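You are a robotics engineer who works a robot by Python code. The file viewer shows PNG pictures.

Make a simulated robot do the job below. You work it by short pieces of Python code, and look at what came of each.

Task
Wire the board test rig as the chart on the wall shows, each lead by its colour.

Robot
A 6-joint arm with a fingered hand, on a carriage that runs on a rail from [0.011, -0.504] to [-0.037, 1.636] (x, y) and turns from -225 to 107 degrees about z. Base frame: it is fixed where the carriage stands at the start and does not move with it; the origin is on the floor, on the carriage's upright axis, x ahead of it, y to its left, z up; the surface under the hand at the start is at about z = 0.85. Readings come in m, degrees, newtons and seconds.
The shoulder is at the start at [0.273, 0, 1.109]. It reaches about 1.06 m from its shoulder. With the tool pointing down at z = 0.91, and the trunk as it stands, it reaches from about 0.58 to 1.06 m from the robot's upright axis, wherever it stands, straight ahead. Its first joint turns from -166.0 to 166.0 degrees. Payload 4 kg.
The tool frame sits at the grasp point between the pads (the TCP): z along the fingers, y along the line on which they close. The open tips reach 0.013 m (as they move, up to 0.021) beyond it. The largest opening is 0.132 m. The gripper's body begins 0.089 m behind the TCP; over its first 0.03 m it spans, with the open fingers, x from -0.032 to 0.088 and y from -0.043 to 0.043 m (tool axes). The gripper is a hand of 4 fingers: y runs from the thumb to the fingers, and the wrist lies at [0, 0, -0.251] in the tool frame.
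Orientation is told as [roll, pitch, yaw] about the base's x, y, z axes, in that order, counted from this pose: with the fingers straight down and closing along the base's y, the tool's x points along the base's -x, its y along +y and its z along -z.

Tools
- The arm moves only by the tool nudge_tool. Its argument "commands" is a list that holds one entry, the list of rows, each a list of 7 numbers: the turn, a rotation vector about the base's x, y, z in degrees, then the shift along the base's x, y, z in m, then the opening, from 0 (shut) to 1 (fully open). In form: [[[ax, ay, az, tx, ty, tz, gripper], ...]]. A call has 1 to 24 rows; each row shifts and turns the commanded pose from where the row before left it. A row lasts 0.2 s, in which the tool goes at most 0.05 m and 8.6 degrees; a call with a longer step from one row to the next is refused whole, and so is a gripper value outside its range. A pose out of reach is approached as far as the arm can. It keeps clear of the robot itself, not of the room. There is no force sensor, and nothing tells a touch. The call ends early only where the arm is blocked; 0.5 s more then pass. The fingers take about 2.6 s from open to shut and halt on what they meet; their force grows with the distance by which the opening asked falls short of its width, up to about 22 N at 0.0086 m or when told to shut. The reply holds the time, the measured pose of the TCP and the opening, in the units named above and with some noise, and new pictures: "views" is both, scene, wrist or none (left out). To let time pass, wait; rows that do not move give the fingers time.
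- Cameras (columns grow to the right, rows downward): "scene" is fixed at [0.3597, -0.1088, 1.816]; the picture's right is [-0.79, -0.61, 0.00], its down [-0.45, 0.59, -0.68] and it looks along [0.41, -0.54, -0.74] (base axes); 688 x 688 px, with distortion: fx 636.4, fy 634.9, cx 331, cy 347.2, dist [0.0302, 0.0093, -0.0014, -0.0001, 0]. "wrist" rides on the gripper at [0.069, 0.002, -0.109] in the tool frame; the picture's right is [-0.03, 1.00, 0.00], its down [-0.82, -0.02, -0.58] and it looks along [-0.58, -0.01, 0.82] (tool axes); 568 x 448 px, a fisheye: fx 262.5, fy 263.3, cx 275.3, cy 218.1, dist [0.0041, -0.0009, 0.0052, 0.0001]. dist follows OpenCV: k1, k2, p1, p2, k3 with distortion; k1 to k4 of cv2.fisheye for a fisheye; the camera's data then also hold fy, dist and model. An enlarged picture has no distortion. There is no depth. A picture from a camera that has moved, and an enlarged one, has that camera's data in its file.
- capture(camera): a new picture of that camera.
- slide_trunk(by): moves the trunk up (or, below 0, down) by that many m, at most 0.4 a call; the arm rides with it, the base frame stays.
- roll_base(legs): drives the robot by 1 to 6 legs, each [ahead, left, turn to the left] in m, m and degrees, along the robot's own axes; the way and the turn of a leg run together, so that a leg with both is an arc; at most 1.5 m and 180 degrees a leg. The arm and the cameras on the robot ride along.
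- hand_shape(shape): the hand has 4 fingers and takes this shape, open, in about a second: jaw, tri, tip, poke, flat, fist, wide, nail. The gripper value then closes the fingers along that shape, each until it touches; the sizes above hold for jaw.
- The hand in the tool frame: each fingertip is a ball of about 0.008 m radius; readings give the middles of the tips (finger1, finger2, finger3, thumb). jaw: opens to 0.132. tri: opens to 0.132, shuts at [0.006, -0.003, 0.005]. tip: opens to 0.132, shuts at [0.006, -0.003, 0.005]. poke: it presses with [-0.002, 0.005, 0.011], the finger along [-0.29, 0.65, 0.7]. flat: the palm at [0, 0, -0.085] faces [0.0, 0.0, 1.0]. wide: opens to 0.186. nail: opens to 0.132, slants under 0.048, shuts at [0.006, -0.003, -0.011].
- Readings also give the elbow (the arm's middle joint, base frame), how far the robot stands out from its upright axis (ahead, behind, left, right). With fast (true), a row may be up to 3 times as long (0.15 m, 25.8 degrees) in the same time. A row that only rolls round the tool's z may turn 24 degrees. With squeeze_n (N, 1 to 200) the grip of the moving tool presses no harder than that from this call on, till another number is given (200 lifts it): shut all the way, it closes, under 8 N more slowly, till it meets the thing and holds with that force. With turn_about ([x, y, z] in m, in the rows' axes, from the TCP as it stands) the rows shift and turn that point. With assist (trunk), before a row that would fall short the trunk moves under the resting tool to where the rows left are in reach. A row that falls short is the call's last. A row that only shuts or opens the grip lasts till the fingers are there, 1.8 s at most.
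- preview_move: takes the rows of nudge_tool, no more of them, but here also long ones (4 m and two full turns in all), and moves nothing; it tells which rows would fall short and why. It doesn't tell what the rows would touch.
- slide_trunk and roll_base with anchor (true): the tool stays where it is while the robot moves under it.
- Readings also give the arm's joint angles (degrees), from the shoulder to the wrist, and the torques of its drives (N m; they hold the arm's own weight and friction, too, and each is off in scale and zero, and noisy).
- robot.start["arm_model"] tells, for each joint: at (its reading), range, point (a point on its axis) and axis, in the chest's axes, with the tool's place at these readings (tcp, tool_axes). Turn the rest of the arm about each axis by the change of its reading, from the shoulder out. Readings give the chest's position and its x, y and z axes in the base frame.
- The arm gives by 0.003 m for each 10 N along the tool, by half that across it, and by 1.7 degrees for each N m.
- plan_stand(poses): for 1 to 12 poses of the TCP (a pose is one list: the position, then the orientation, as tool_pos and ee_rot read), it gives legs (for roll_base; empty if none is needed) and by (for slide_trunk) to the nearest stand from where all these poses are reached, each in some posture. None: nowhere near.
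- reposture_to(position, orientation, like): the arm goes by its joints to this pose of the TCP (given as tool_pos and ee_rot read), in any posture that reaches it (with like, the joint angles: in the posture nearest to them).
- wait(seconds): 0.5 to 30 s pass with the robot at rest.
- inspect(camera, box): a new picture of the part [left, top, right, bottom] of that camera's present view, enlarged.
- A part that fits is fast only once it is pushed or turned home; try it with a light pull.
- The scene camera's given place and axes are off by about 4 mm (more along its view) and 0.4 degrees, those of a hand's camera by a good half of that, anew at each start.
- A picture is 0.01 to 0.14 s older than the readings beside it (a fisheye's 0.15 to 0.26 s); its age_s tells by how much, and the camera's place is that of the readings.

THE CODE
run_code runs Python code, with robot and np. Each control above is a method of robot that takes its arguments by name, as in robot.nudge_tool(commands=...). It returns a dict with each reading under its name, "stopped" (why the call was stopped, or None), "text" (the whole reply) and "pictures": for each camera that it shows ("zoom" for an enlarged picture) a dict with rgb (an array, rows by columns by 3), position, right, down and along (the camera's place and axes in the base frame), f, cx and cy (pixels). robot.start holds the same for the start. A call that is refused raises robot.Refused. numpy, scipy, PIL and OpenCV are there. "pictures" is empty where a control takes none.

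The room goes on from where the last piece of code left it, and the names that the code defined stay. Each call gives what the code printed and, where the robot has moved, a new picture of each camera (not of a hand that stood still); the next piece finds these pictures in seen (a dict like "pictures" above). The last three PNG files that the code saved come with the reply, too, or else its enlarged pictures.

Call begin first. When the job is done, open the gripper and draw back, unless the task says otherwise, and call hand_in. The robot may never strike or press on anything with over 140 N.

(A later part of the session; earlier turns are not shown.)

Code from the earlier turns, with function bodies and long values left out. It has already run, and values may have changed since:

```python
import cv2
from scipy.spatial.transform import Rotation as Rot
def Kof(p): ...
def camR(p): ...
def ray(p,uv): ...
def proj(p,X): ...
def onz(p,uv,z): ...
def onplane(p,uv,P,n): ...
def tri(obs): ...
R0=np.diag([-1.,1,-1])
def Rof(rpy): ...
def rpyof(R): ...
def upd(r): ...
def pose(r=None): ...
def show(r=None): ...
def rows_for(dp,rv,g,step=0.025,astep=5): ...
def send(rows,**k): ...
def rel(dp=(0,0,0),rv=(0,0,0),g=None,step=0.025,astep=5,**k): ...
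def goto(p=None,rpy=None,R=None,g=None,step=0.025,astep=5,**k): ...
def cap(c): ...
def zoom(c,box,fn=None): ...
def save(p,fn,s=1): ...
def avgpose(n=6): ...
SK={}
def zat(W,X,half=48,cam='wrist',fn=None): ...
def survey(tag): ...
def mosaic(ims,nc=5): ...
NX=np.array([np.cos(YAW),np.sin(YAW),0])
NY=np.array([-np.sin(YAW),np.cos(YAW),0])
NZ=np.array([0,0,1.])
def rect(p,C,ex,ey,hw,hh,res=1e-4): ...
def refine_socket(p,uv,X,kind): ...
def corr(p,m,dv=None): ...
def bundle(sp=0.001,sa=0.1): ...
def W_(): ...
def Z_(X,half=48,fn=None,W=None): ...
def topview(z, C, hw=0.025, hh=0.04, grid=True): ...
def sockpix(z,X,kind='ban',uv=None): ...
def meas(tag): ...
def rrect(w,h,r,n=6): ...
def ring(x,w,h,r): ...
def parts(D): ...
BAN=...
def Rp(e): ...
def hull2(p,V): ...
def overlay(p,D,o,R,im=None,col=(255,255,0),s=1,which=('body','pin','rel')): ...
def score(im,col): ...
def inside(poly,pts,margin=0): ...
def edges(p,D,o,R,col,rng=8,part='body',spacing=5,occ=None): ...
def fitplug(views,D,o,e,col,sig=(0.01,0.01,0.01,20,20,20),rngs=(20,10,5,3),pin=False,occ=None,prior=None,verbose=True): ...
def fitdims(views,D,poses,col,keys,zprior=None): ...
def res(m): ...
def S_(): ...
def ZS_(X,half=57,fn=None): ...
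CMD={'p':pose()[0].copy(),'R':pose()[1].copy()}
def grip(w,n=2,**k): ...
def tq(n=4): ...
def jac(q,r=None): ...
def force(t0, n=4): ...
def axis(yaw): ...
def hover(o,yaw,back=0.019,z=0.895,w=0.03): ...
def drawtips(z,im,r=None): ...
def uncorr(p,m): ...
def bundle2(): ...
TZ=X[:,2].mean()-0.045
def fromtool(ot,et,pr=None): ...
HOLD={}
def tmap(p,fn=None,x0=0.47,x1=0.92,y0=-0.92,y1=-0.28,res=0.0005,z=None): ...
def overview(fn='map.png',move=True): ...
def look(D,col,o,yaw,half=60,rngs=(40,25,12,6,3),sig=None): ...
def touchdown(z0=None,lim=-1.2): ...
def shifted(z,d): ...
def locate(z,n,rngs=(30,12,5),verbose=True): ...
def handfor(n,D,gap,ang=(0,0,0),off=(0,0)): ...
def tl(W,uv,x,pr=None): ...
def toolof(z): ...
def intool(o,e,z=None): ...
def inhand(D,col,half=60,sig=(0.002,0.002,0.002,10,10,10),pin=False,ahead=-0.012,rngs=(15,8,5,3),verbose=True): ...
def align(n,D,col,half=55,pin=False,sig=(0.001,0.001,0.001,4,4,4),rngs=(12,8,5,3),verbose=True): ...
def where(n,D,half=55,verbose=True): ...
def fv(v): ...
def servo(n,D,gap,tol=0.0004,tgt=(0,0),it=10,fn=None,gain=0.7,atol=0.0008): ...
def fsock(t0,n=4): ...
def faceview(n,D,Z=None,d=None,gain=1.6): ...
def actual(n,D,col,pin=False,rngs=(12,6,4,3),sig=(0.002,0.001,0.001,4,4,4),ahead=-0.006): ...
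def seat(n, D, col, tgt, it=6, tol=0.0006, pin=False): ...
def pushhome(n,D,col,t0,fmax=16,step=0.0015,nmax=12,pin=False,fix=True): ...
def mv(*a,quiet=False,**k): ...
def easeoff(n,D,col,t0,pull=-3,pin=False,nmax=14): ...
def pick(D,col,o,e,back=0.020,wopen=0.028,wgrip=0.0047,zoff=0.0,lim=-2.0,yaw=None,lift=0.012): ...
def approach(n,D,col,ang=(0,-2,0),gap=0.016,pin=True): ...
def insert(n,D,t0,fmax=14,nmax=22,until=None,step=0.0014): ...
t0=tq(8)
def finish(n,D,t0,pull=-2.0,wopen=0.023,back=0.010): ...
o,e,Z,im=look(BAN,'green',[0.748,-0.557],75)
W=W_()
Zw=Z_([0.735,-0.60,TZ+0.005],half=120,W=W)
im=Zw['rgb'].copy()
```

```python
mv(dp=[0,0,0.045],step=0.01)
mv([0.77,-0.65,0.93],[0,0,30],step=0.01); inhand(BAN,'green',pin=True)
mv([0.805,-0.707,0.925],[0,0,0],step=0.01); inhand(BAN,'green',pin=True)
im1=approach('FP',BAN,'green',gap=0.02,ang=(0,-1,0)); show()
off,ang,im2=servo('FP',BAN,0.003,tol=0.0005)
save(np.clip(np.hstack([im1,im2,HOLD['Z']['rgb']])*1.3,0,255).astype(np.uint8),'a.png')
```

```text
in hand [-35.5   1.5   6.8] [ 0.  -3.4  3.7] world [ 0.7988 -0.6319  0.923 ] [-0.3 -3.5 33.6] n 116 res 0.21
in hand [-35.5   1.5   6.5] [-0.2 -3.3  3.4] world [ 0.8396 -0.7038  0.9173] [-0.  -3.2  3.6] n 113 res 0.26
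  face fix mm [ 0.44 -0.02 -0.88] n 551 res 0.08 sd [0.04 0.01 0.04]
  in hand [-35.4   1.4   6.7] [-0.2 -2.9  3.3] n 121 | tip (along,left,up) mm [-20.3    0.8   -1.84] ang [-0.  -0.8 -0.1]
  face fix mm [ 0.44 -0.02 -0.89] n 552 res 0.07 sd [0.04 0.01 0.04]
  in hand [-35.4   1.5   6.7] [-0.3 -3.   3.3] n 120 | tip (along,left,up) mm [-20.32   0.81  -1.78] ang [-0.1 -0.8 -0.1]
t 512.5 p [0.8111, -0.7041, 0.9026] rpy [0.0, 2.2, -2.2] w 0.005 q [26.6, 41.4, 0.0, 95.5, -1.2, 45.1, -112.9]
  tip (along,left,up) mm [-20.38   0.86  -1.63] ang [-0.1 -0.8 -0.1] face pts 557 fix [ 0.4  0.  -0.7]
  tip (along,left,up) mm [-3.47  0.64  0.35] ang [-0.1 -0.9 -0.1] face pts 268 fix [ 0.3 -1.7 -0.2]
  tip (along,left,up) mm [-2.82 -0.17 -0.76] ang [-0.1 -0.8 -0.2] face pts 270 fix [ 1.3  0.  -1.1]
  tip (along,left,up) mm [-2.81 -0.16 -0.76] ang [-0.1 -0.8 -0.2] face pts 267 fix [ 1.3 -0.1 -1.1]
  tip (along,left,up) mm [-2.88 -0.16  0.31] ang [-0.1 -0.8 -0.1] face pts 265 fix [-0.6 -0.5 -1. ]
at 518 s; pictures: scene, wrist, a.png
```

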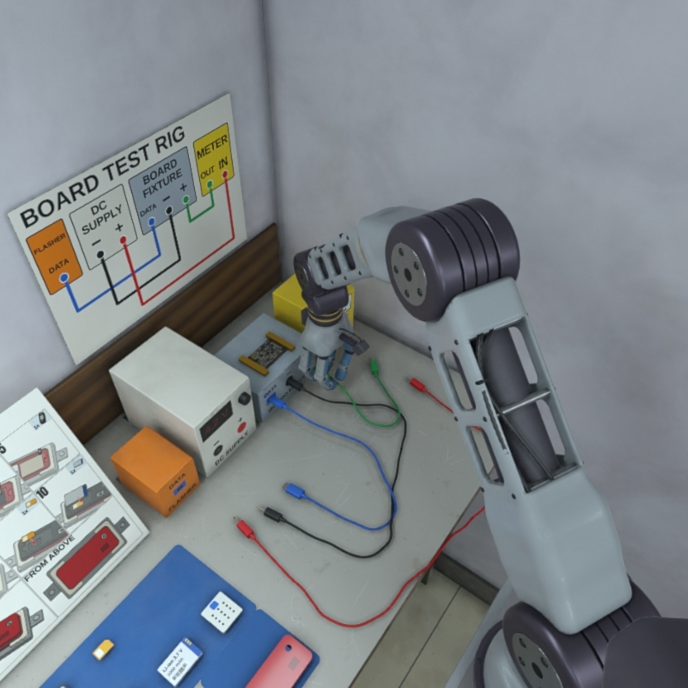

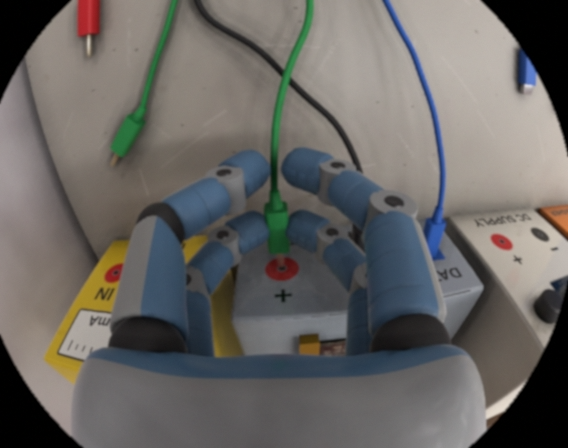

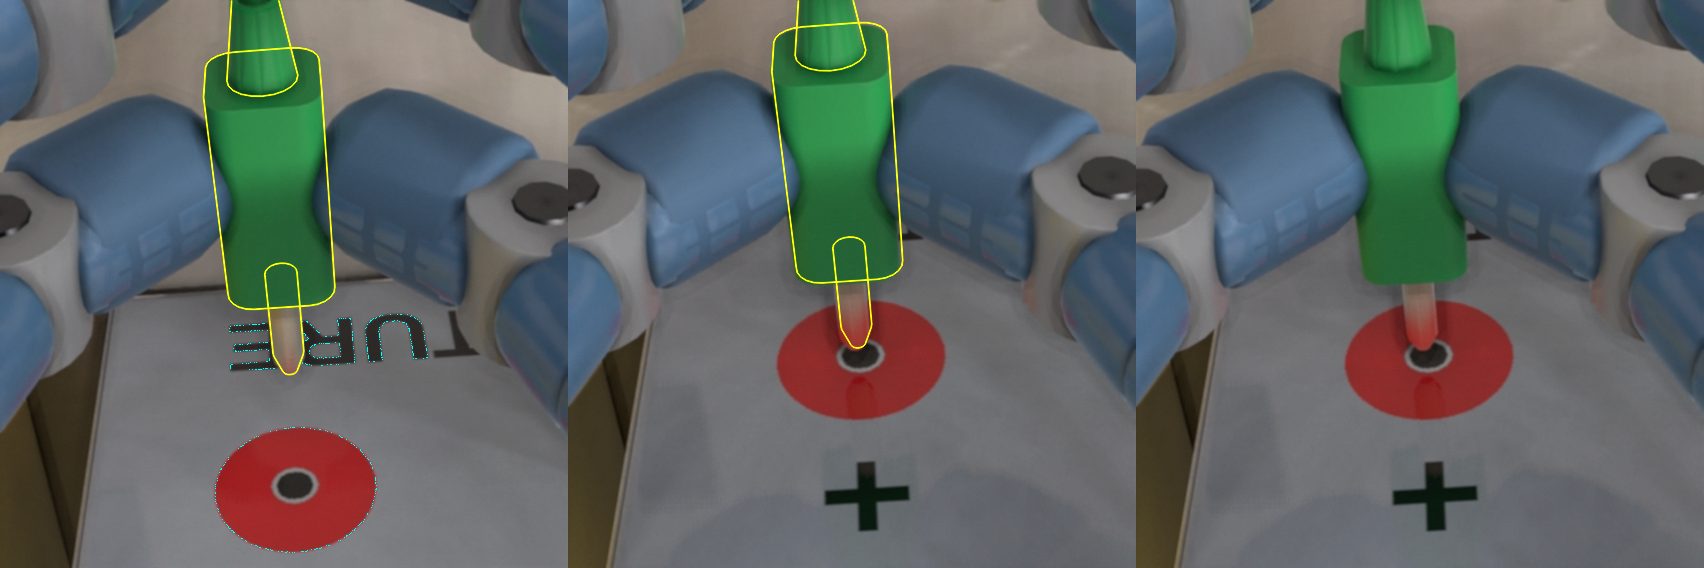

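```python
mv(dp=fv([-0.004,0,0]),learn=0)
off,a,im=align('FP',BAN,'green',pin=True)
def relean(D,dpitch=0,droll=0,dyaw=0):
    tip_t=HOLD['o']+R0.T@Rp(HOLD['e'])[:,0]*D['pl']; tip=CMD['p']+CMD['R']@tip_t
    R=Rot.from_rotvec(droll*NX+dpitch*NY+dyaw*NZ,degrees=True).as_matrix()@CMD['R']
    mv(tip-R@tip_t,R=R,step=0.004,astep=2,learn=0)
relean(BAN,-2.5); off,a,im=align('FP',BAN,'green',pin=True); show()
off,ang,im2=servo('FP',BAN,0.0028,tol=0.0005)
t0=tq(8); insert('FP',BAN,t0)
```

```text
face fix mm [-0.1  -0.14 -0.05] n 287 res 0.09 sd [0.06 0.01 0.06]
  in hand [-35.4   1.2   6.2] [ 0.2 -3.2  2.9] n 120 | tip (along,left,up) mm [-6.31 -0.7   0.56] ang [ 0.3 -1.  -0.5]
  face fix mm [-0.38  0.41 -1.63] n 272 res 0.12 sd [0.06 0.01 0.06]
  in hand [-35.5   1.3   6.2] [ 0.3 -3.2  2.9] n 118 | tip (along,left,up) mm [-6.72 -0.77  0.9 ] ang [ 0.4 -3.2 -0.5]
t 520.2 p [0.8232, -0.7061, 0.9023] rpy [0.1, 0.0, -2.1] w 0.0053 q [26.5, 41.8, 0.0, 94.6, 0.2, 43.7, -113.9]
  tip (along,left,up) mm [-6.79 -0.72  1.05] ang [ 0.4 -3.2 -0.5] face pts 287 fix [-0.4  0.5 -1.5]
  tip (along,left,up) mm [-2.48 -0.31 -0.36] ang [ 0.6 -3.2 -0.5] face pts 262 fix [-0.   0.5 -0.3]
F [ 0.  -0.1  0. ]  tip (along,left,up) mm [-1.01 -0.56  0.45] ang [ 0.4 -3.1 -0.6] face pts 252 fix [-0.   0.3 -1.3]
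F [ 0.1 -0.1  0. ]  tip (along,left,up) mm [-0.19  0.06  0.41] ang [ 0.6 -3.2 -0.5] face pts 250 fix [ 0.  -0.2 -0.5]
F [ 0.1 -0.1  0. ]  tip (along,left,up) mm [ 1.09 -0.17  0.48] ang [ 0.4 -3.3 -0.5] face pts 244 fix [-0.6 -0.1 -0.4]
F [0.1 0.1 0.5]  tip (along,left,up) mm [ 3.38  0.22 -0.01] ang [ 0.4 -3.2 -0.5] face pts 236 fix [-0.2 -0.9 -0.9]
F [ 1.2 -0.2  0.6]  tip (along,left,up) mm [ 4.54  0.06 -0.07] ang [ 0.4 -3.2 -0.4] face pts 234 fix [-0.  -0.5 -0.3]
F [ 2.7 -0.3  0.6]  tip (along,left,up) mm [ 5.44 -0.08 -0.17] ang [ 0.4 -3.1 -0.4] face pts 227 fix [ 0.9 -0.5 -0.8]
F [ 3.3 -0.5  0.6]  tip (along,left,up) mm [ 5.98 -0.17 -0.2 ] ang [ 0.4 -3.2 -0.6] face pts 225 fix [-0.3 -0.4  0.5]
F [ 3.1 -0.3  0.4]  tip (along,left,up) mm [ 7.6   0.01 -0.38] ang [ 0.5 -3.2 -0.5] face pts 224 fix [ 0.1 -0.8 -1.2]
F [ 3.2 -0.5  0.2]  tip (along,left,up) mm [ 8.72 -0.17 -0.68] ang [ 0.5 -3.  -0.5] face pts 224 fix [ 0.2 -1.  -0.8]
F [3.1 0.  0.7]  tip (along,left,up) mm [9.81 0.18 0.08] ang [ 0.5 -3.  -0.5] face pts 223 fix [ 0.7  0.1 -1.1]
F [4.7 0.7 0.9]  tip (along,left,up) mm [10.75  0.39  0.72] ang [ 0.5 -2.9 -0.6] face pts 222 fix [ 1.1 -0.7 -0.7]
F [ 6.8 -0.3  0.8]  tip (along,left,up) mm [11.69 -0.07  0.45] ang [ 0.5 -3.  -0.4] face pts 216 fix [ 1.  -0.9 -0.6]
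F [ 8.8 -0.6  0. ]  tip (along,left,up) mm [12.44 -0.22 -0.12] ang [ 0.5 -3.  -0.6] face pts 219 fix [-0.3  0.1 -0.1]
F [11.  0. -0.]  tip (along,left,up) mm [13.24  0.01  0.12] ang [ 0.6 -2.8 -0.6] face pts 203 fix [ 0.7 -0.2 -0.5]
F [ 9.2 -0.3  0.3]  tip (along,left,up) mm [15.55 -0.13  0.27] ang [ 0.5 -2.9 -0.5] face pts 172 fix [ 1.5 -1.  -0.1]
F [ 9.  -0.2  0.6]  tip (along,left,up) mm [16.56 -0.08  0.45] ang [ 0.6 -2.9 -0.6] face pts 151 fix [ 0.7  0.1 -0.9]
F [ 9.5 -0.1 -0.2]  tip (along,left,up) mm [17.28 -0.09  0.15] ang [ 0.6 -3.  -0.6] face pts 131 fix [ 0.1 -0.  -0.1]
F [13.8 -0.2 -1. ]  tip (along,left,up) mm [17.92 -0.19 -0.  ] ang [ 0.6 -2.8 -0.5] face pts 120 fix [ 1.  -0.4 -0.7]
F [16.  -1.8 -0.9]  tip (along,left,up) mm [18.02 -0.35  0.17] ang [ 0.6 -2.8 -0.4] face pts 127 fix [-0.4 -0.3 -0.3]
at 555 s; pictures: scene, wrist, a.png, b.png
```

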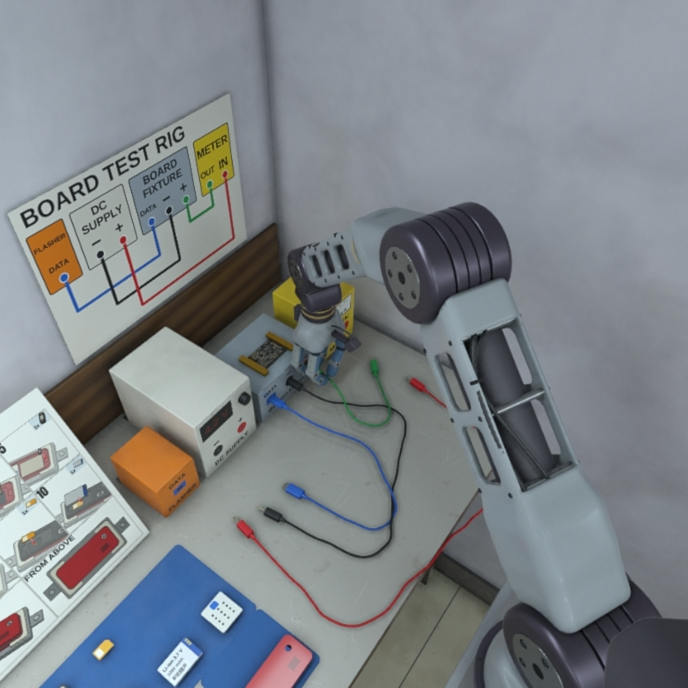

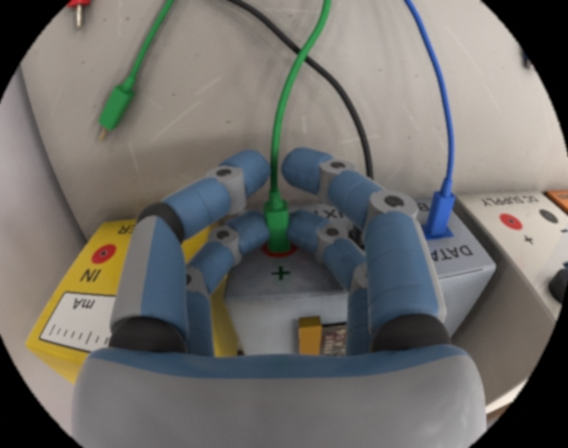

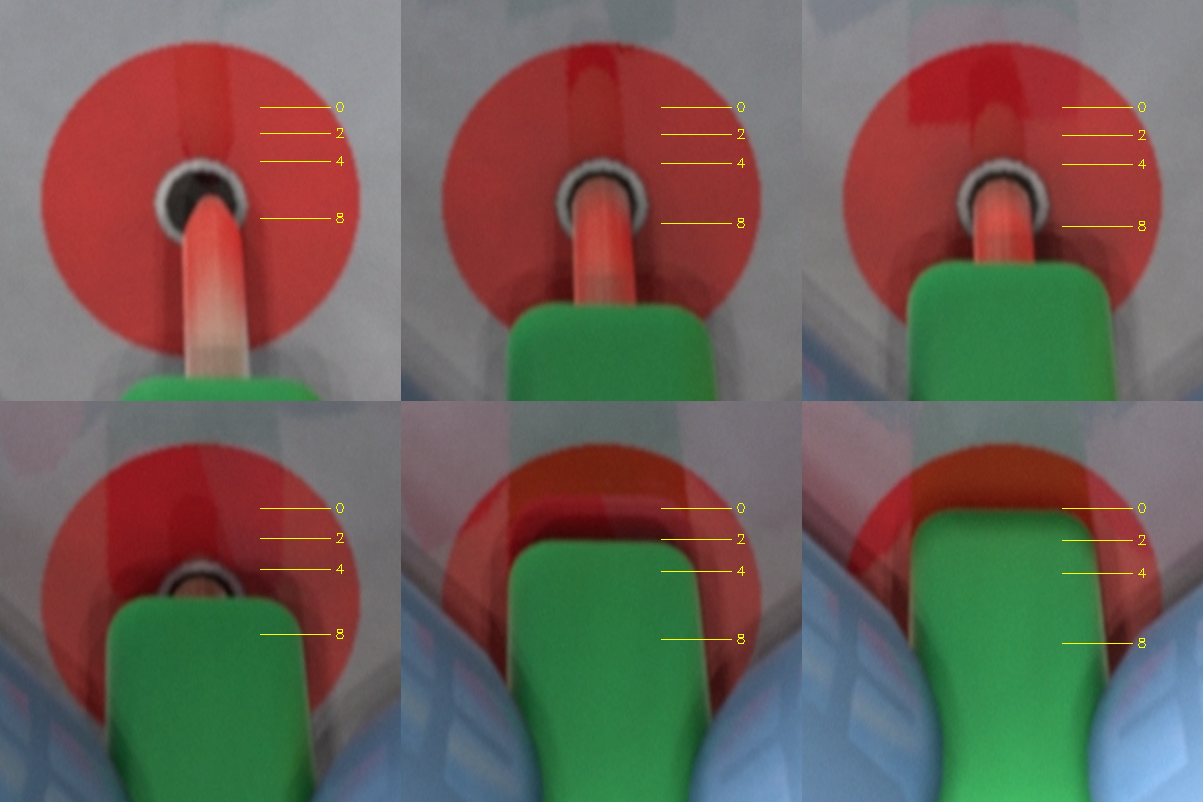

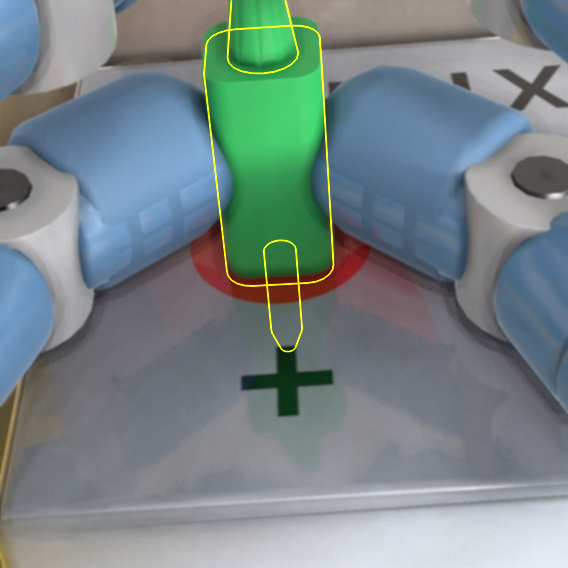

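```python
finish('FP',BAN,t0)
overview();
```

```text
12.6 7.6 3.6 3.6 -1.3 -3.1 
  tip (along,left,up) mm [16.79  0.13  0.4 ] ang [ 0.4 -3.3 -0.6] face pts 145 fix [ 0.7 -1.2 -0. ]
rest [-1.   0.8 -1.2]
  tip (along,left,up) mm [16.62  0.03 -1.14] ang [ 0.4 -3.2 -0.6] face pts 188 fix [-0.7 -0.3 -0.2]
at 575 s; pictures: scene, wrist, a.png, map.png
```

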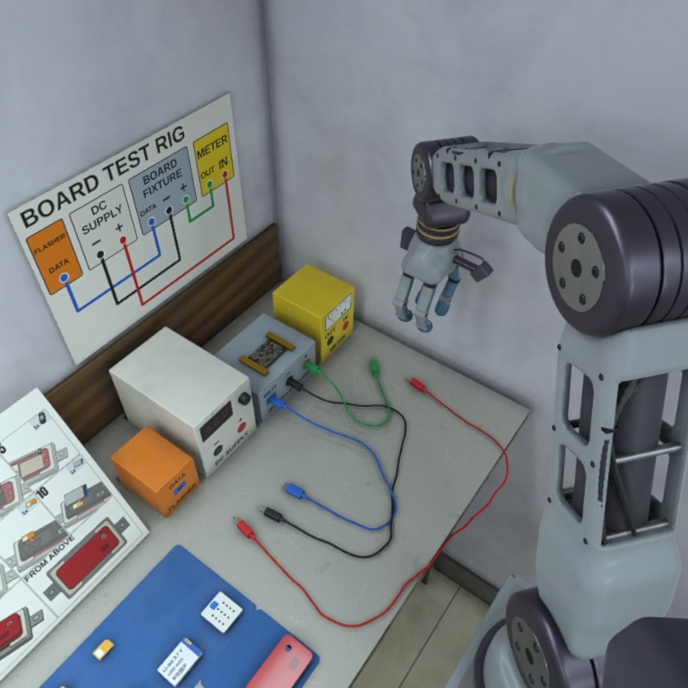

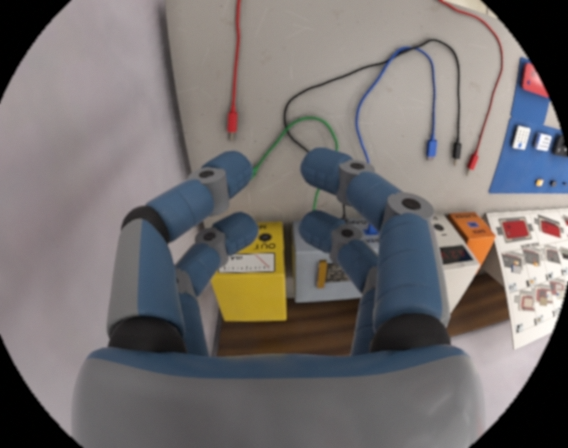

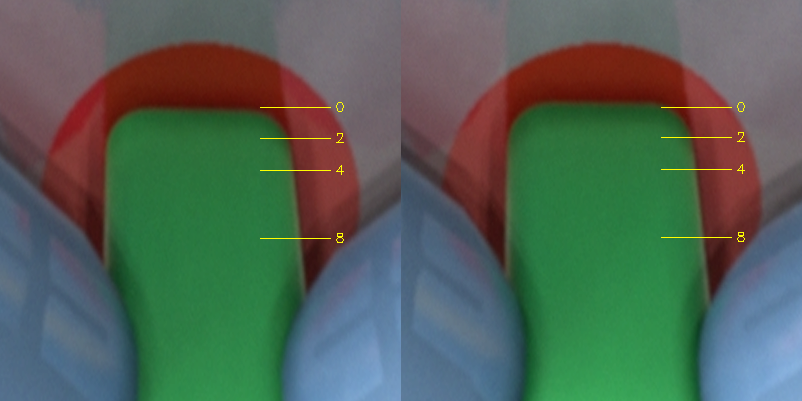

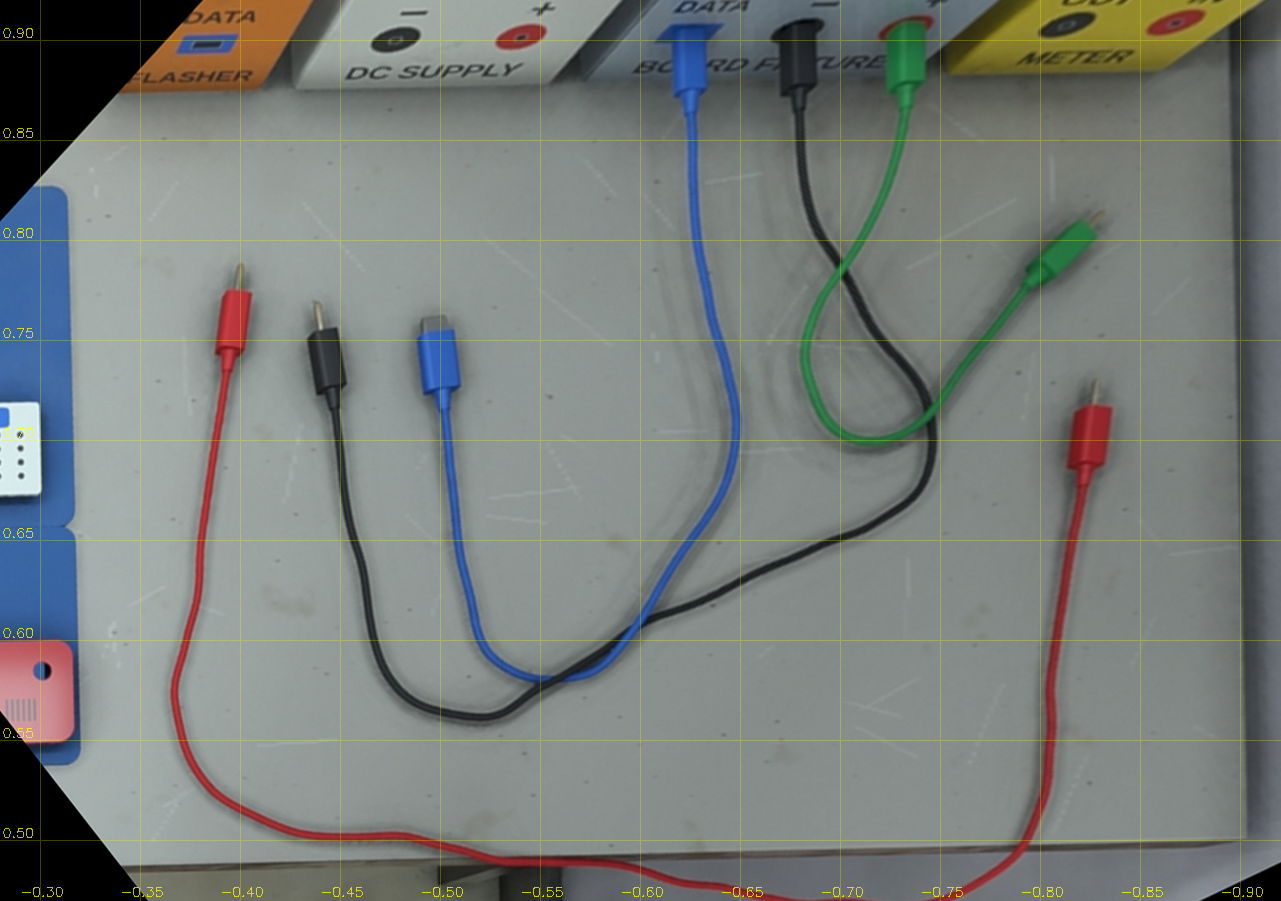

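```python
mv([0.775,-0.79,0.97],[0,0,-45],g=0.028/0.132,step=0.03,astep=7)
hover([0.803,-0.821,0],-48,back=0.021,z=0.89,w=0.028)
o,e,Z,im=look(BAN,'green',[0.803,-0.821],-48); save(im,'b.png')
assert abs(e[0])<8 and np.linalg.norm(o[:2]-[0.803,-0.821])<0.006
pick(BAN,'green',o,e,back=0.0215,lift=0.02); show()
```

```text
fit [ 0.8021 -0.8186  0.8575] [  0.1   0.5 -46.3] n 98 med|r| 0.22 mean -0.09 sd [0.18 0.2  0.34 0.96 0.87 0.2 ]
fit [ 0.8026 -0.818   0.857 ] [ -0.2   0.6 -46.3] n 103 med|r| 0.23 mean 0.01 sd [0.19 0.2  0.28 0.85 0.76 0.18]
touch at 0.8627 [0.7754, -0.7908, 0.8644] [-0.8 -0.3 -2.6]
fit [ 0.8016 -0.8181  0.8573] [  0.    0.6 -46.5] n 106 med|r| 0.24 mean -0.00 sd [0.18 0.2  0.25 0.78 0.7  0.17]
[-0.0392  0.0003  0.006 ] [-0.1837  0.2793  0.1382]
0.0061 [[0.0175, 0.0073, 0.0037], [-0.0186, 0.0122, 0.0047], [-0.0188, -0.0122, 0.0049], [0.0182, -0.007, 0.0036]]
in hand [-39.5   0.9   5.8] [0.9 0.6 0.4] world [ 0.803  -0.818   0.8575] [  0.8   0.7 -46. ] n 89 res 0.30
in hand [-40.6   0.8   7.7] [ 0.5 -2.6  0.6] world [ 0.8038 -0.8186  0.8735] [  0.4  -2.5 -45.9] n 116 res 0.30
t 596.0 p [0.7757, -0.7881, 0.8814] rpy [-0.1, 0.2, -46.4] w 0.0057 q [35.7, 43.7, 0.0, 94.6, -0.1, 41.8, -78.5]
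at 596 s; pictures: scene, wrist, b.png, a.png
```

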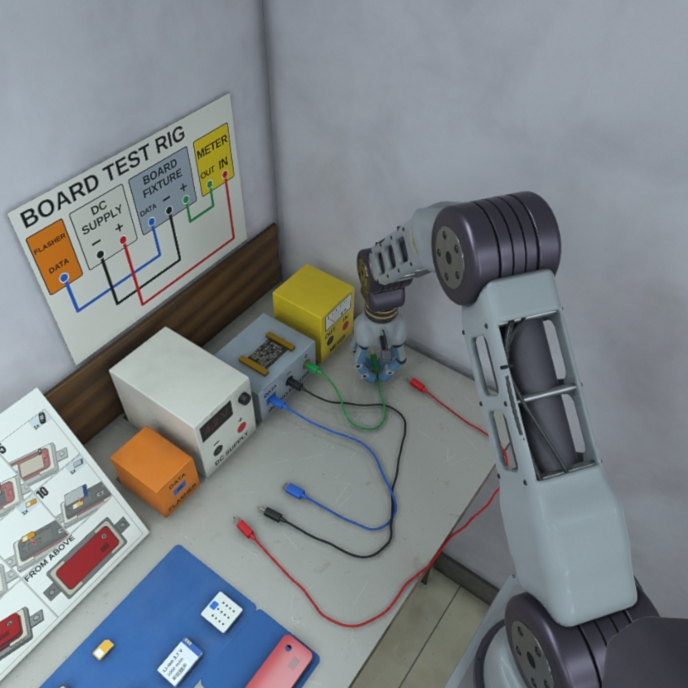

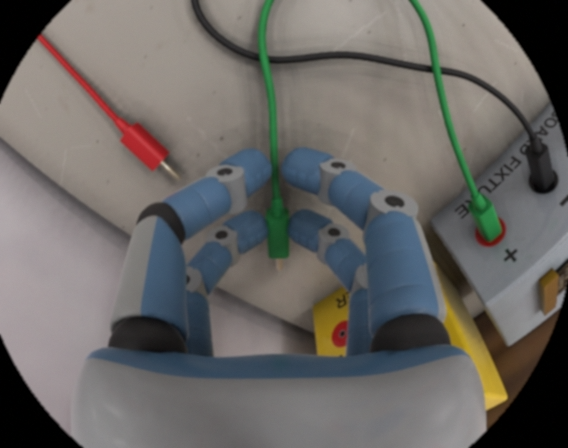

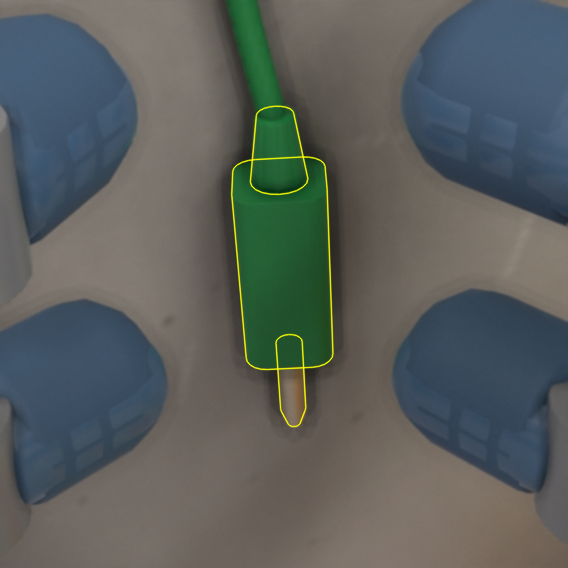

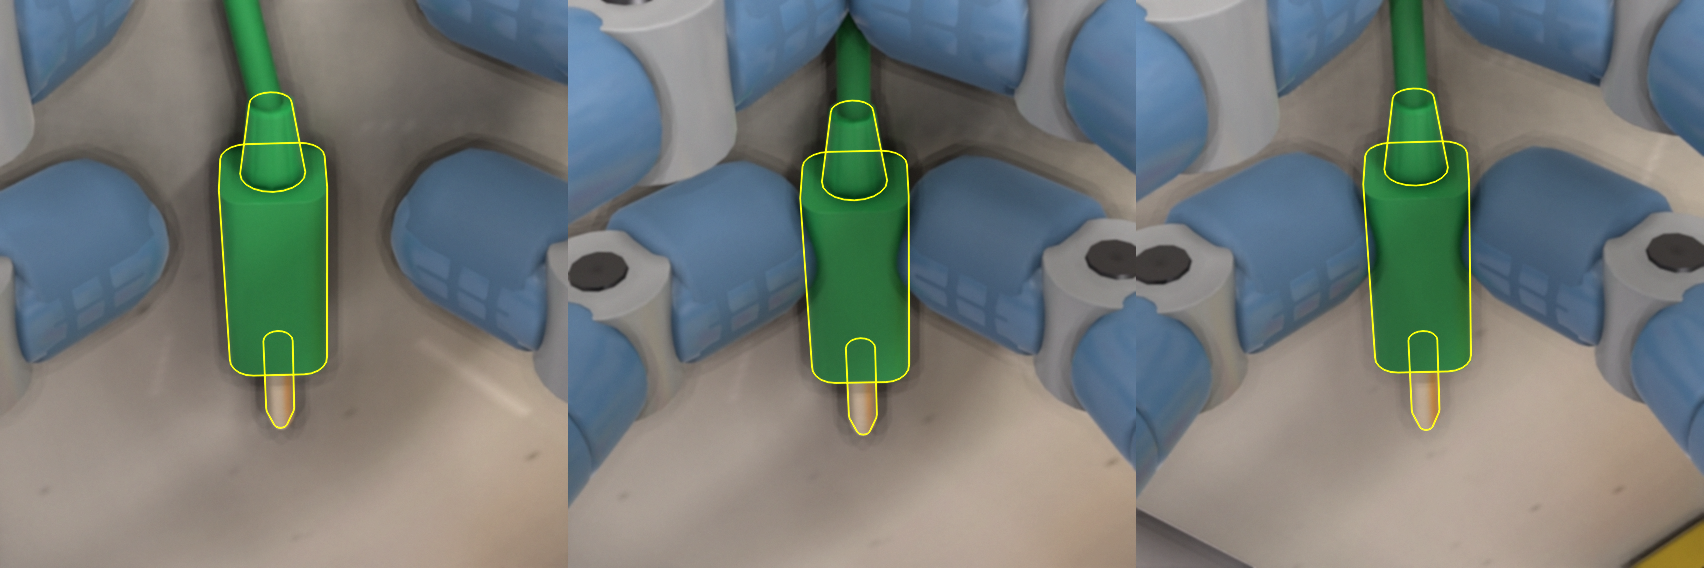

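```python
mv([0.79,-0.786,0.904],[0,0,-15],step=0.008); inhand(BAN,'green',pin=True)
im1=approach('MO',BAN,'green',gap=0.016,ang=(0,-3.5,0)); show()
off,ang,im2=servo('MO',BAN,0.003,tol=0.0005)
save(np.clip(np.hstack([im1,im2,HOLD['Z']['rgb']])*1.3,0,255).astype(np.uint8),'a.png')
```

```text
in hand [-40.9   0.8   7. ] [ 0.6 -5.4  0.4] world [ 0.8298 -0.7969  0.8975] [  0.8  -5.3 -14.4] n 111 res 0.25
  face fix mm [-0.21 -0.72  0.41] n 380 res 0.13 sd [0.05 0.01 0.04]
  in hand [-40.6   0.7   6.9] [-0.2 -4.3  0.5] n 109 | tip (along,left,up) mm [-17.45  -1.01   0.36] ang [-0.9 -2.4 -0.1]
  face fix mm [-0.21 -0.72  0.41] n 380 res 0.12 sd [0.05 0.01 0.04]
  in hand [-40.3   0.7   6.9] [-0.2 -2.6  0.5] n 110 | tip (along,left,up) mm [-17.71  -1.01  -0.07] ang [-1.  -0.7 -0.1]
  face fix mm [-0.38 -0.64 -0.32] n 375 res 0.14 sd [0.05 0.01 0.04]
  in hand [-40.2   0.5   6.5] [ 0.9 -2.6  0.4] n 116 | tip (along,left,up) mm [-16.52  -0.51   0.18] ang [ 1.4 -3.6 -0.4]
t 602.1 p [0.8115, -0.786, 0.9003] rpy [0.4, -0.9, 0.8] w 0.0055 q [33.8, 44.5, 0.0, 89.2, 1.3, 45.7, -124.7]
  tip (along,left,up) mm [-16.5   -0.52   0.17] ang [ 1.4 -3.6 -0.4] face pts 443 fix [-0.4 -0.7 -0.3]
  tip (along,left,up) mm [-3.03  1.26 -0.9 ] ang [ 1.4 -3.6 -0.2] face pts 458 fix [ 0.2 -0.5 -0.4]
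  tip (along,left,up) mm [-2.46  0.44 -0.96] ang [ 1.4 -3.7 -0.2] face pts 444 fix [-0.4  0.5 -1.4]
  tip (along,left,up) mm [-3.27 -0.14 -0.01] ang [ 1.4 -3.6 -0.2] face pts 424 fix [-0.8 -0.3 -1.9]
at 606 s; pictures: scene, wrist, a.png
```

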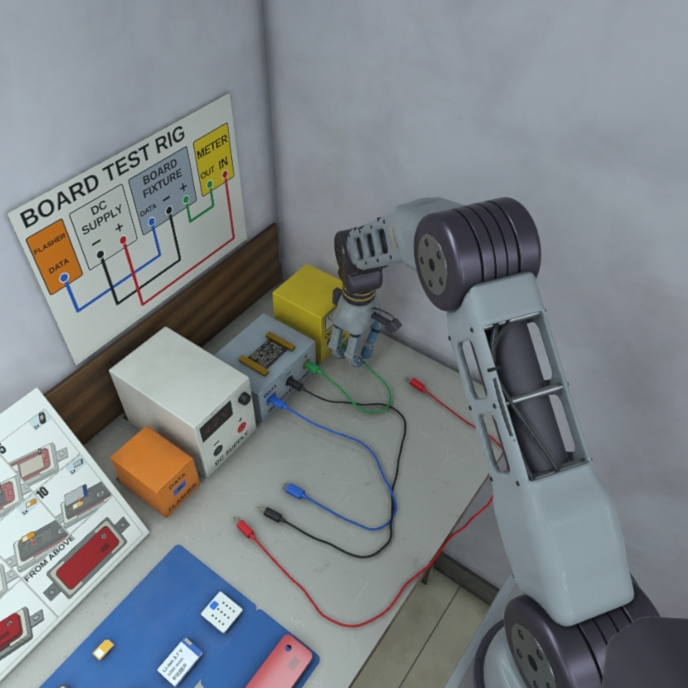

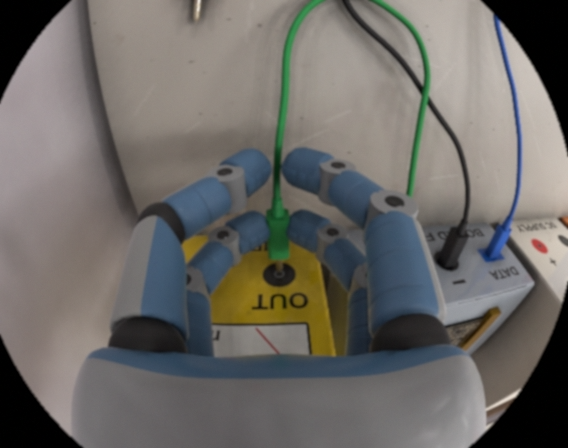

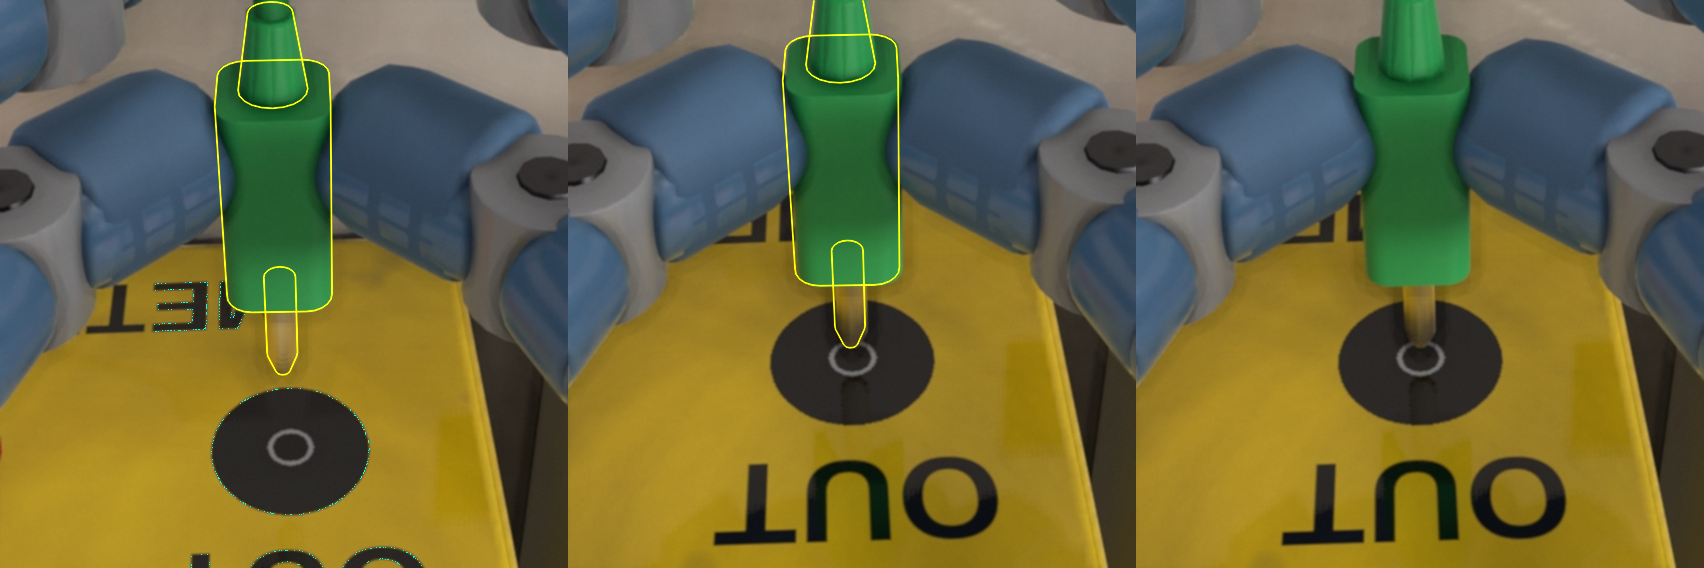

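```python
t0=tq(8); insert('MO',BAN,t0)
```

```text
F [-0.  -0.1 -0. ]  tip (along,left,up) mm [-2.56 -0.98 -0.09] ang [ 1.4 -3.6 -0.2] face pts 422 fix [ 0.3 -0.2 -0.1]
F [-0.1 -0.1  0.2]  tip (along,left,up) mm [-1.    0.2   0.92] ang [ 1.4 -3.6 -0.1] face pts 382 fix [-1.2 -0.7 -0.4]
F [-0.1 -0.  -0.2]  tip (along,left,up) mm [-0.17  0.8  -0.1 ] ang [ 1.5 -3.6 -0.3] face pts 381 fix [ 0.3 -0.7  0. ]
F [ 0.  -0.1  0.2]  tip (along,left,up) mm [ 0.96 -0.83 -0.1 ] ang [ 1.4 -3.7 -0.2] face pts 362 fix [ 1.2 -0.5 -0.6]
F [0.1 0.2 0.4]  tip (along,left,up) mm [ 2.59  0.31 -0.24] ang [ 1.4 -3.6 -0.2] face pts 351 fix [ 0.8  0.1 -0.1]
F [ 0.4 -0.4  0.6]  tip (along,left,up) mm [ 4.38 -0.57 -0.54] ang [ 1.4 -3.5 -0.1] face pts 346 fix [-0.4 -0.7  0.1]
F [ 2.8 -0.6  0.2]  tip (along,left,up) mm [ 5.47 -0.78 -0.69] ang [ 1.4 -3.5 -0.2] face pts 343 fix [0.1 0.2 0.2]
F [ 4.4 -0.2  0.2]  tip (along,left,up) mm [ 6.43 -0.45 -0.88] ang [ 1.5 -3.6 -0.2] face pts 337 fix [-0.6 -0.8  1.2]
F [ 4.  -0.6 -0.1]  tip (along,left,up) mm [ 8.16 -0.73 -0.99] ang [ 1.4 -3.5 -0.2] face pts 336 fix [-0.3  0.8  0.3]
F [ 3.1 -0.7  0.5]  tip (along,left,up) mm [10.08 -0.83 -0.2 ] ang [ 1.4 -3.5 -0.1] face pts 330 fix [-0.4 -0.6  1.1]
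F [ 6.8 -0.9 -0.2]  tip (along,left,up) mm [11.02 -0.78 -0.17] ang [ 1.5 -3.6 -0.1] face pts 323 fix [-0.3 -0.8 -1.4]
F [ 7.7 -1.  -0.1]  tip (along,left,up) mm [11.61 -0.85 -0.22] ang [ 1.5 -3.4 -0.1] face pts 330 fix [ 0.3 -0.3 -0.3]
F [ 9.2 -0.4 -0. ]  tip (along,left,up) mm [12.34 -0.58 -0.04] ang [ 1.6 -3.4 -0.1] face pts 328 fix [ 0.7 -0.9 -0.7]
F [11.1 -1.  -0. ]  tip (along,left,up) mm [13.16 -0.86 -0.06] ang [ 1.5 -3.3 -0.1] face pts 325 fix [ 1.3  0.  -0.6]
F [14.  -0.5 -1.4]  tip (along,left,up) mm [13.81 -0.7  -0.34] ang [ 1.5 -3.3 -0.1] face pts 296 fix [ 0.  -0.9 -0.2]
at 634 s; pictures: scene, wrist, a.png, b.png
```

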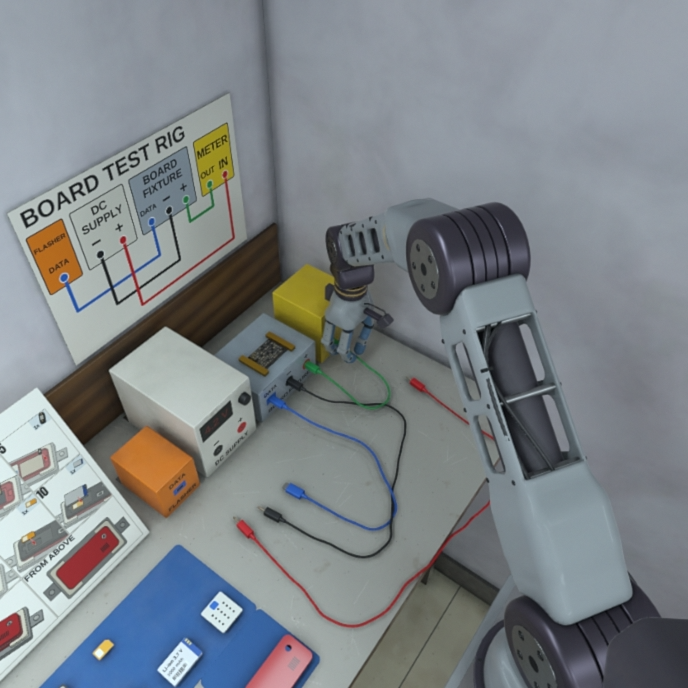

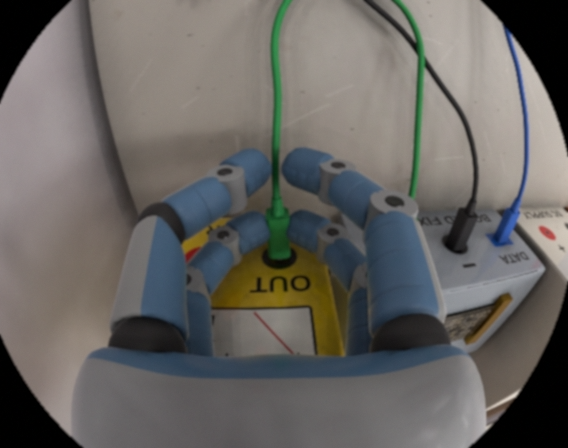

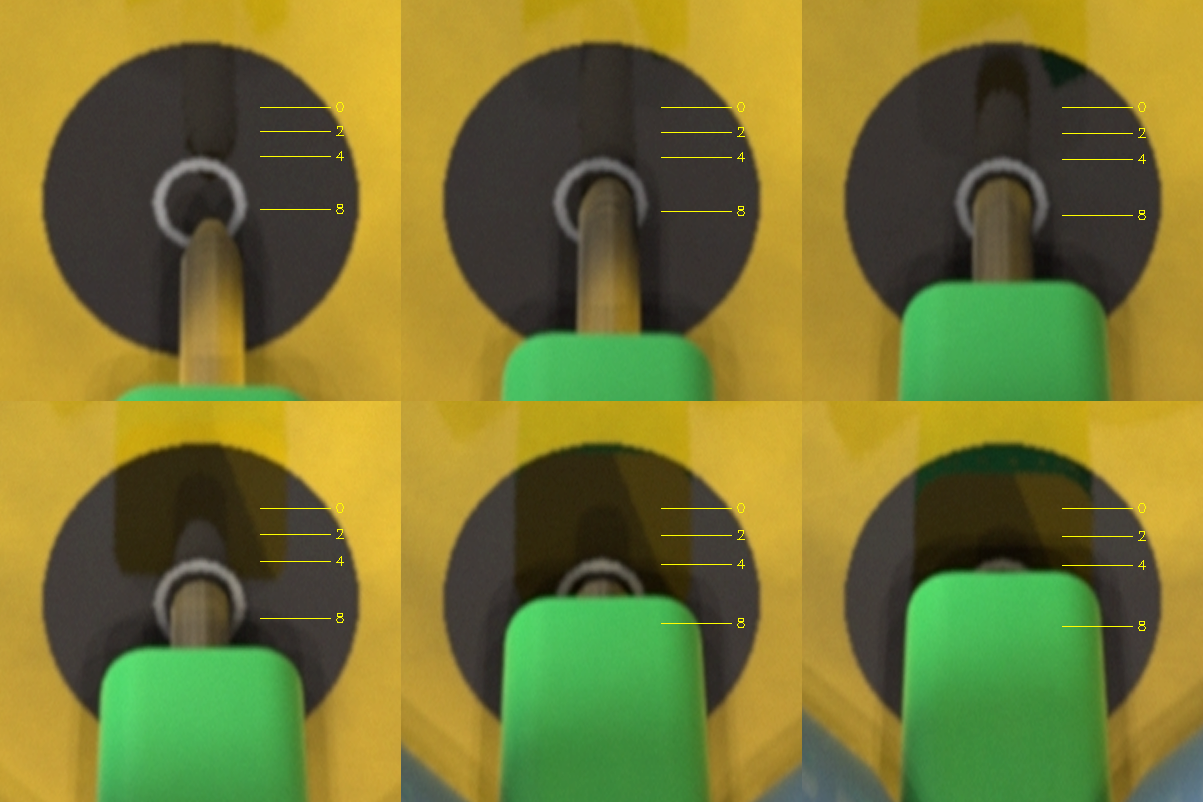

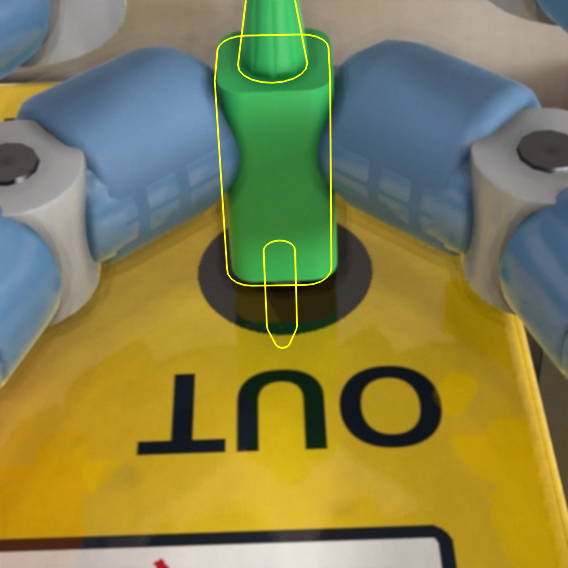

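```python
mv(dp=fv([0,0.0003,0.0005]),learn=0,quiet=True)
insert('MO',BAN,t0,fmax=17.5,nmax=8,step=0.0012)
```

```text
F [ 9.  -0.2  0.4]  tip (along,left,up) mm [16.3  -0.38  0.53] ang [ 1.5 -3.3 -0.1] face pts 226 fix [-0.8 -1.5 -1.4]
F [10.  -0.6  0.2]  tip (along,left,up) mm [17.43 -0.54  0.55] ang [ 1.5 -3.4 -0.2] face pts 237 fix [-1.1  0.1 -0.2]
F [11.1  0.3 -0.2]  tip (along,left,up) mm [17.54 -0.33  0.58] ang [ 1.5 -3.4 -0.2] face pts 228 fix [-1.1  0.1 -0.2]
F [14.9  0.2 -0.7]  tip (along,left,up) mm [17.86 -0.35  0.57] ang [ 1.5 -3.3 -0.3] face pts 226 fix [ 0.5 -0.1 -0.4]
F [19.5 -0.4 -2.7]  tip (along,left,up) mm [18.25 -0.42  0.24] ang [ 1.5 -3.2 -0.3] face pts 230 fix [ 0.6 -0.1 -0.5]
at 643 s; pictures: scene, wrist, a.png, b.png
```

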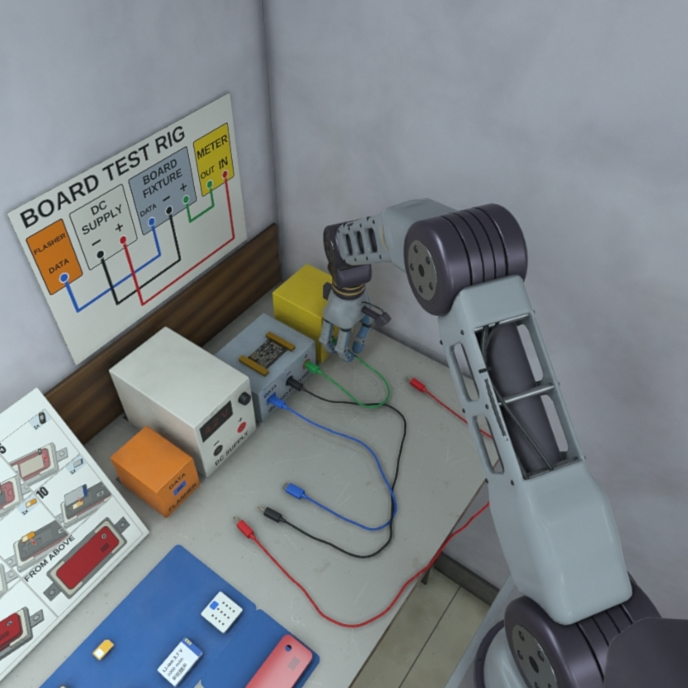

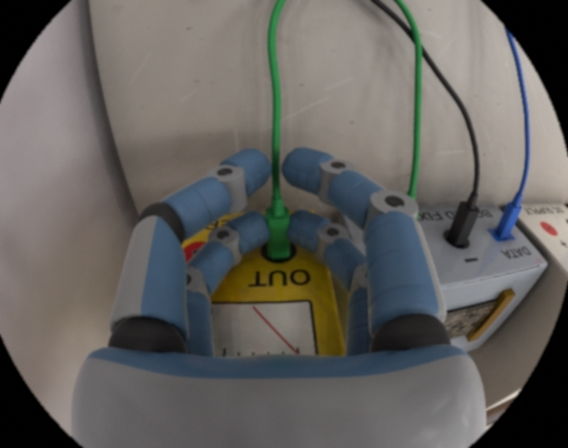

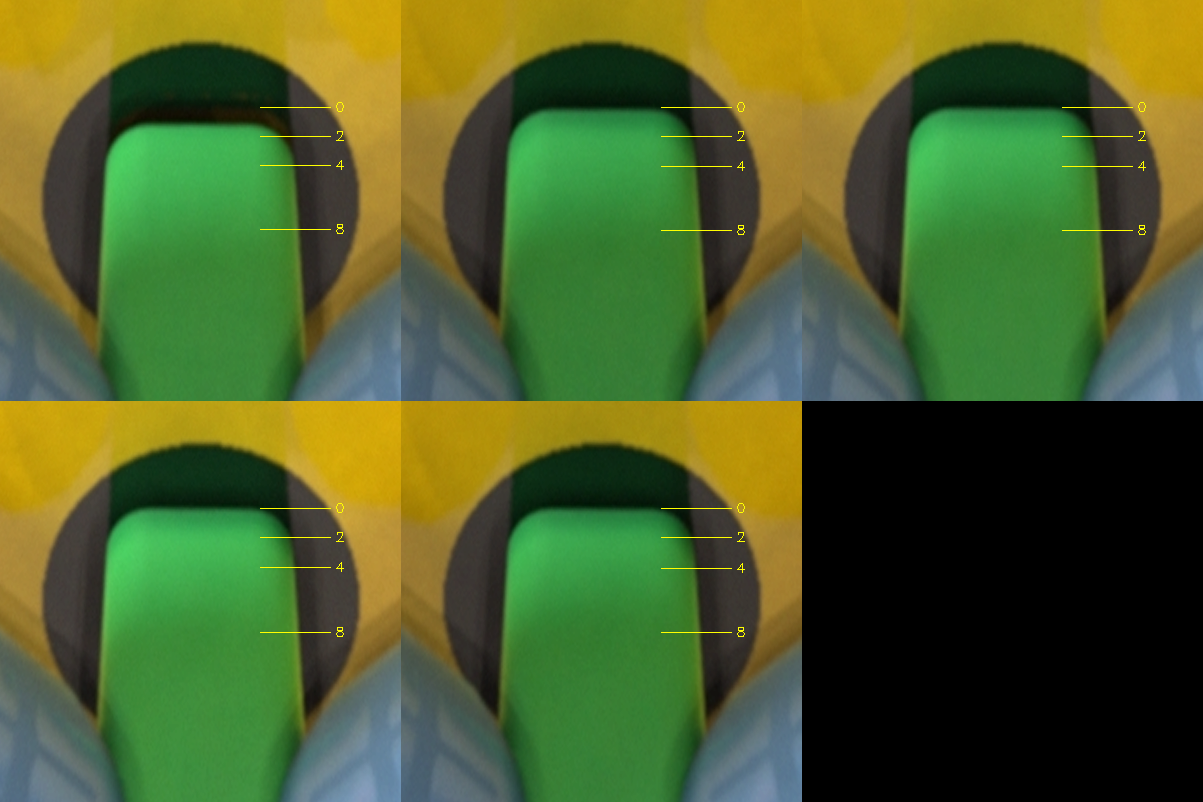

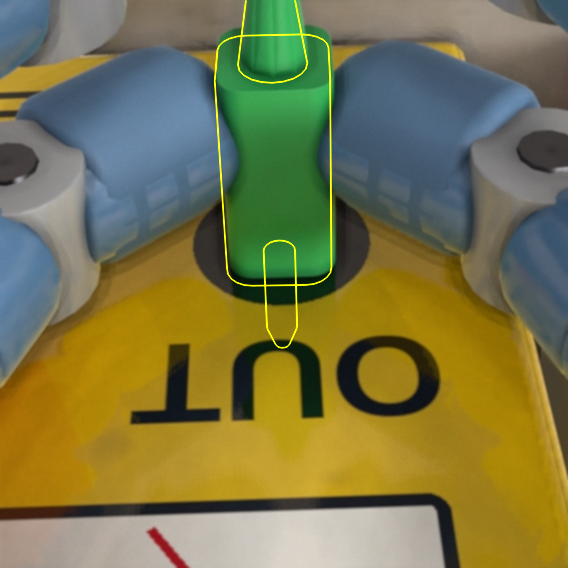

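```python
finish('MO',BAN,t0)
mv([0.76,-0.80,0.96],[0,0,-3],g=0.026/0.132)
hover([0.714,-0.826,0],-6,back=0.021,z=0.93,w=0.026); hover([0.714,-0.826,0],-6,back=0.021,z=0.89,w=0.026); show()
o,e,Z,im=look(BAN,'red',[0.714,-0.826],-6); save(im,'b.png')
W=W_(); print('PIP jaw',tl(W,(411,204),0.0285,toolof(W)),tl(W,(437,215),0.018,toolof(W)),tl(W,(121,225),0.018,toolof(W)))
```

```text
13.0 7.6 3.5 1.2 -2.5 
  tip (along,left,up) mm [16.64 -0.64  0.78] ang [ 1.4 -3.7 -0.1] face pts 244 fix [-0.2 -0.6  0.3]
rest [ 0.8 -2.3 -1.3]
  tip (along,left,up) mm [17.06 -1.09 -1.1 ] ang [ 1.5 -3.5 -0.2] face pts 219 fix [ 0.8 -0.6 -0.6]
t 663.1 p [0.6749, -0.8226, 0.8891] rpy [0.1, -0.1, -6.2] w 0.027 q [44.6, 37.5, 0.0, 106.6, 0.0, 35.9, -127.8]
fit [ 0.7144 -0.8242  0.8578] [ 0.2  0.3 -7.6] n 98 med|r| 0.22 mean -0.12 sd [0.27 0.08 0.33 0.94 0.84 0.19]
PIP jaw [ 28.5  44.9 -47. ] [ 18.   64.3 -38.9] [ 18.  -60.6 -40.6]
at 663 s; pictures: scene, wrist, a.png, b.png
```

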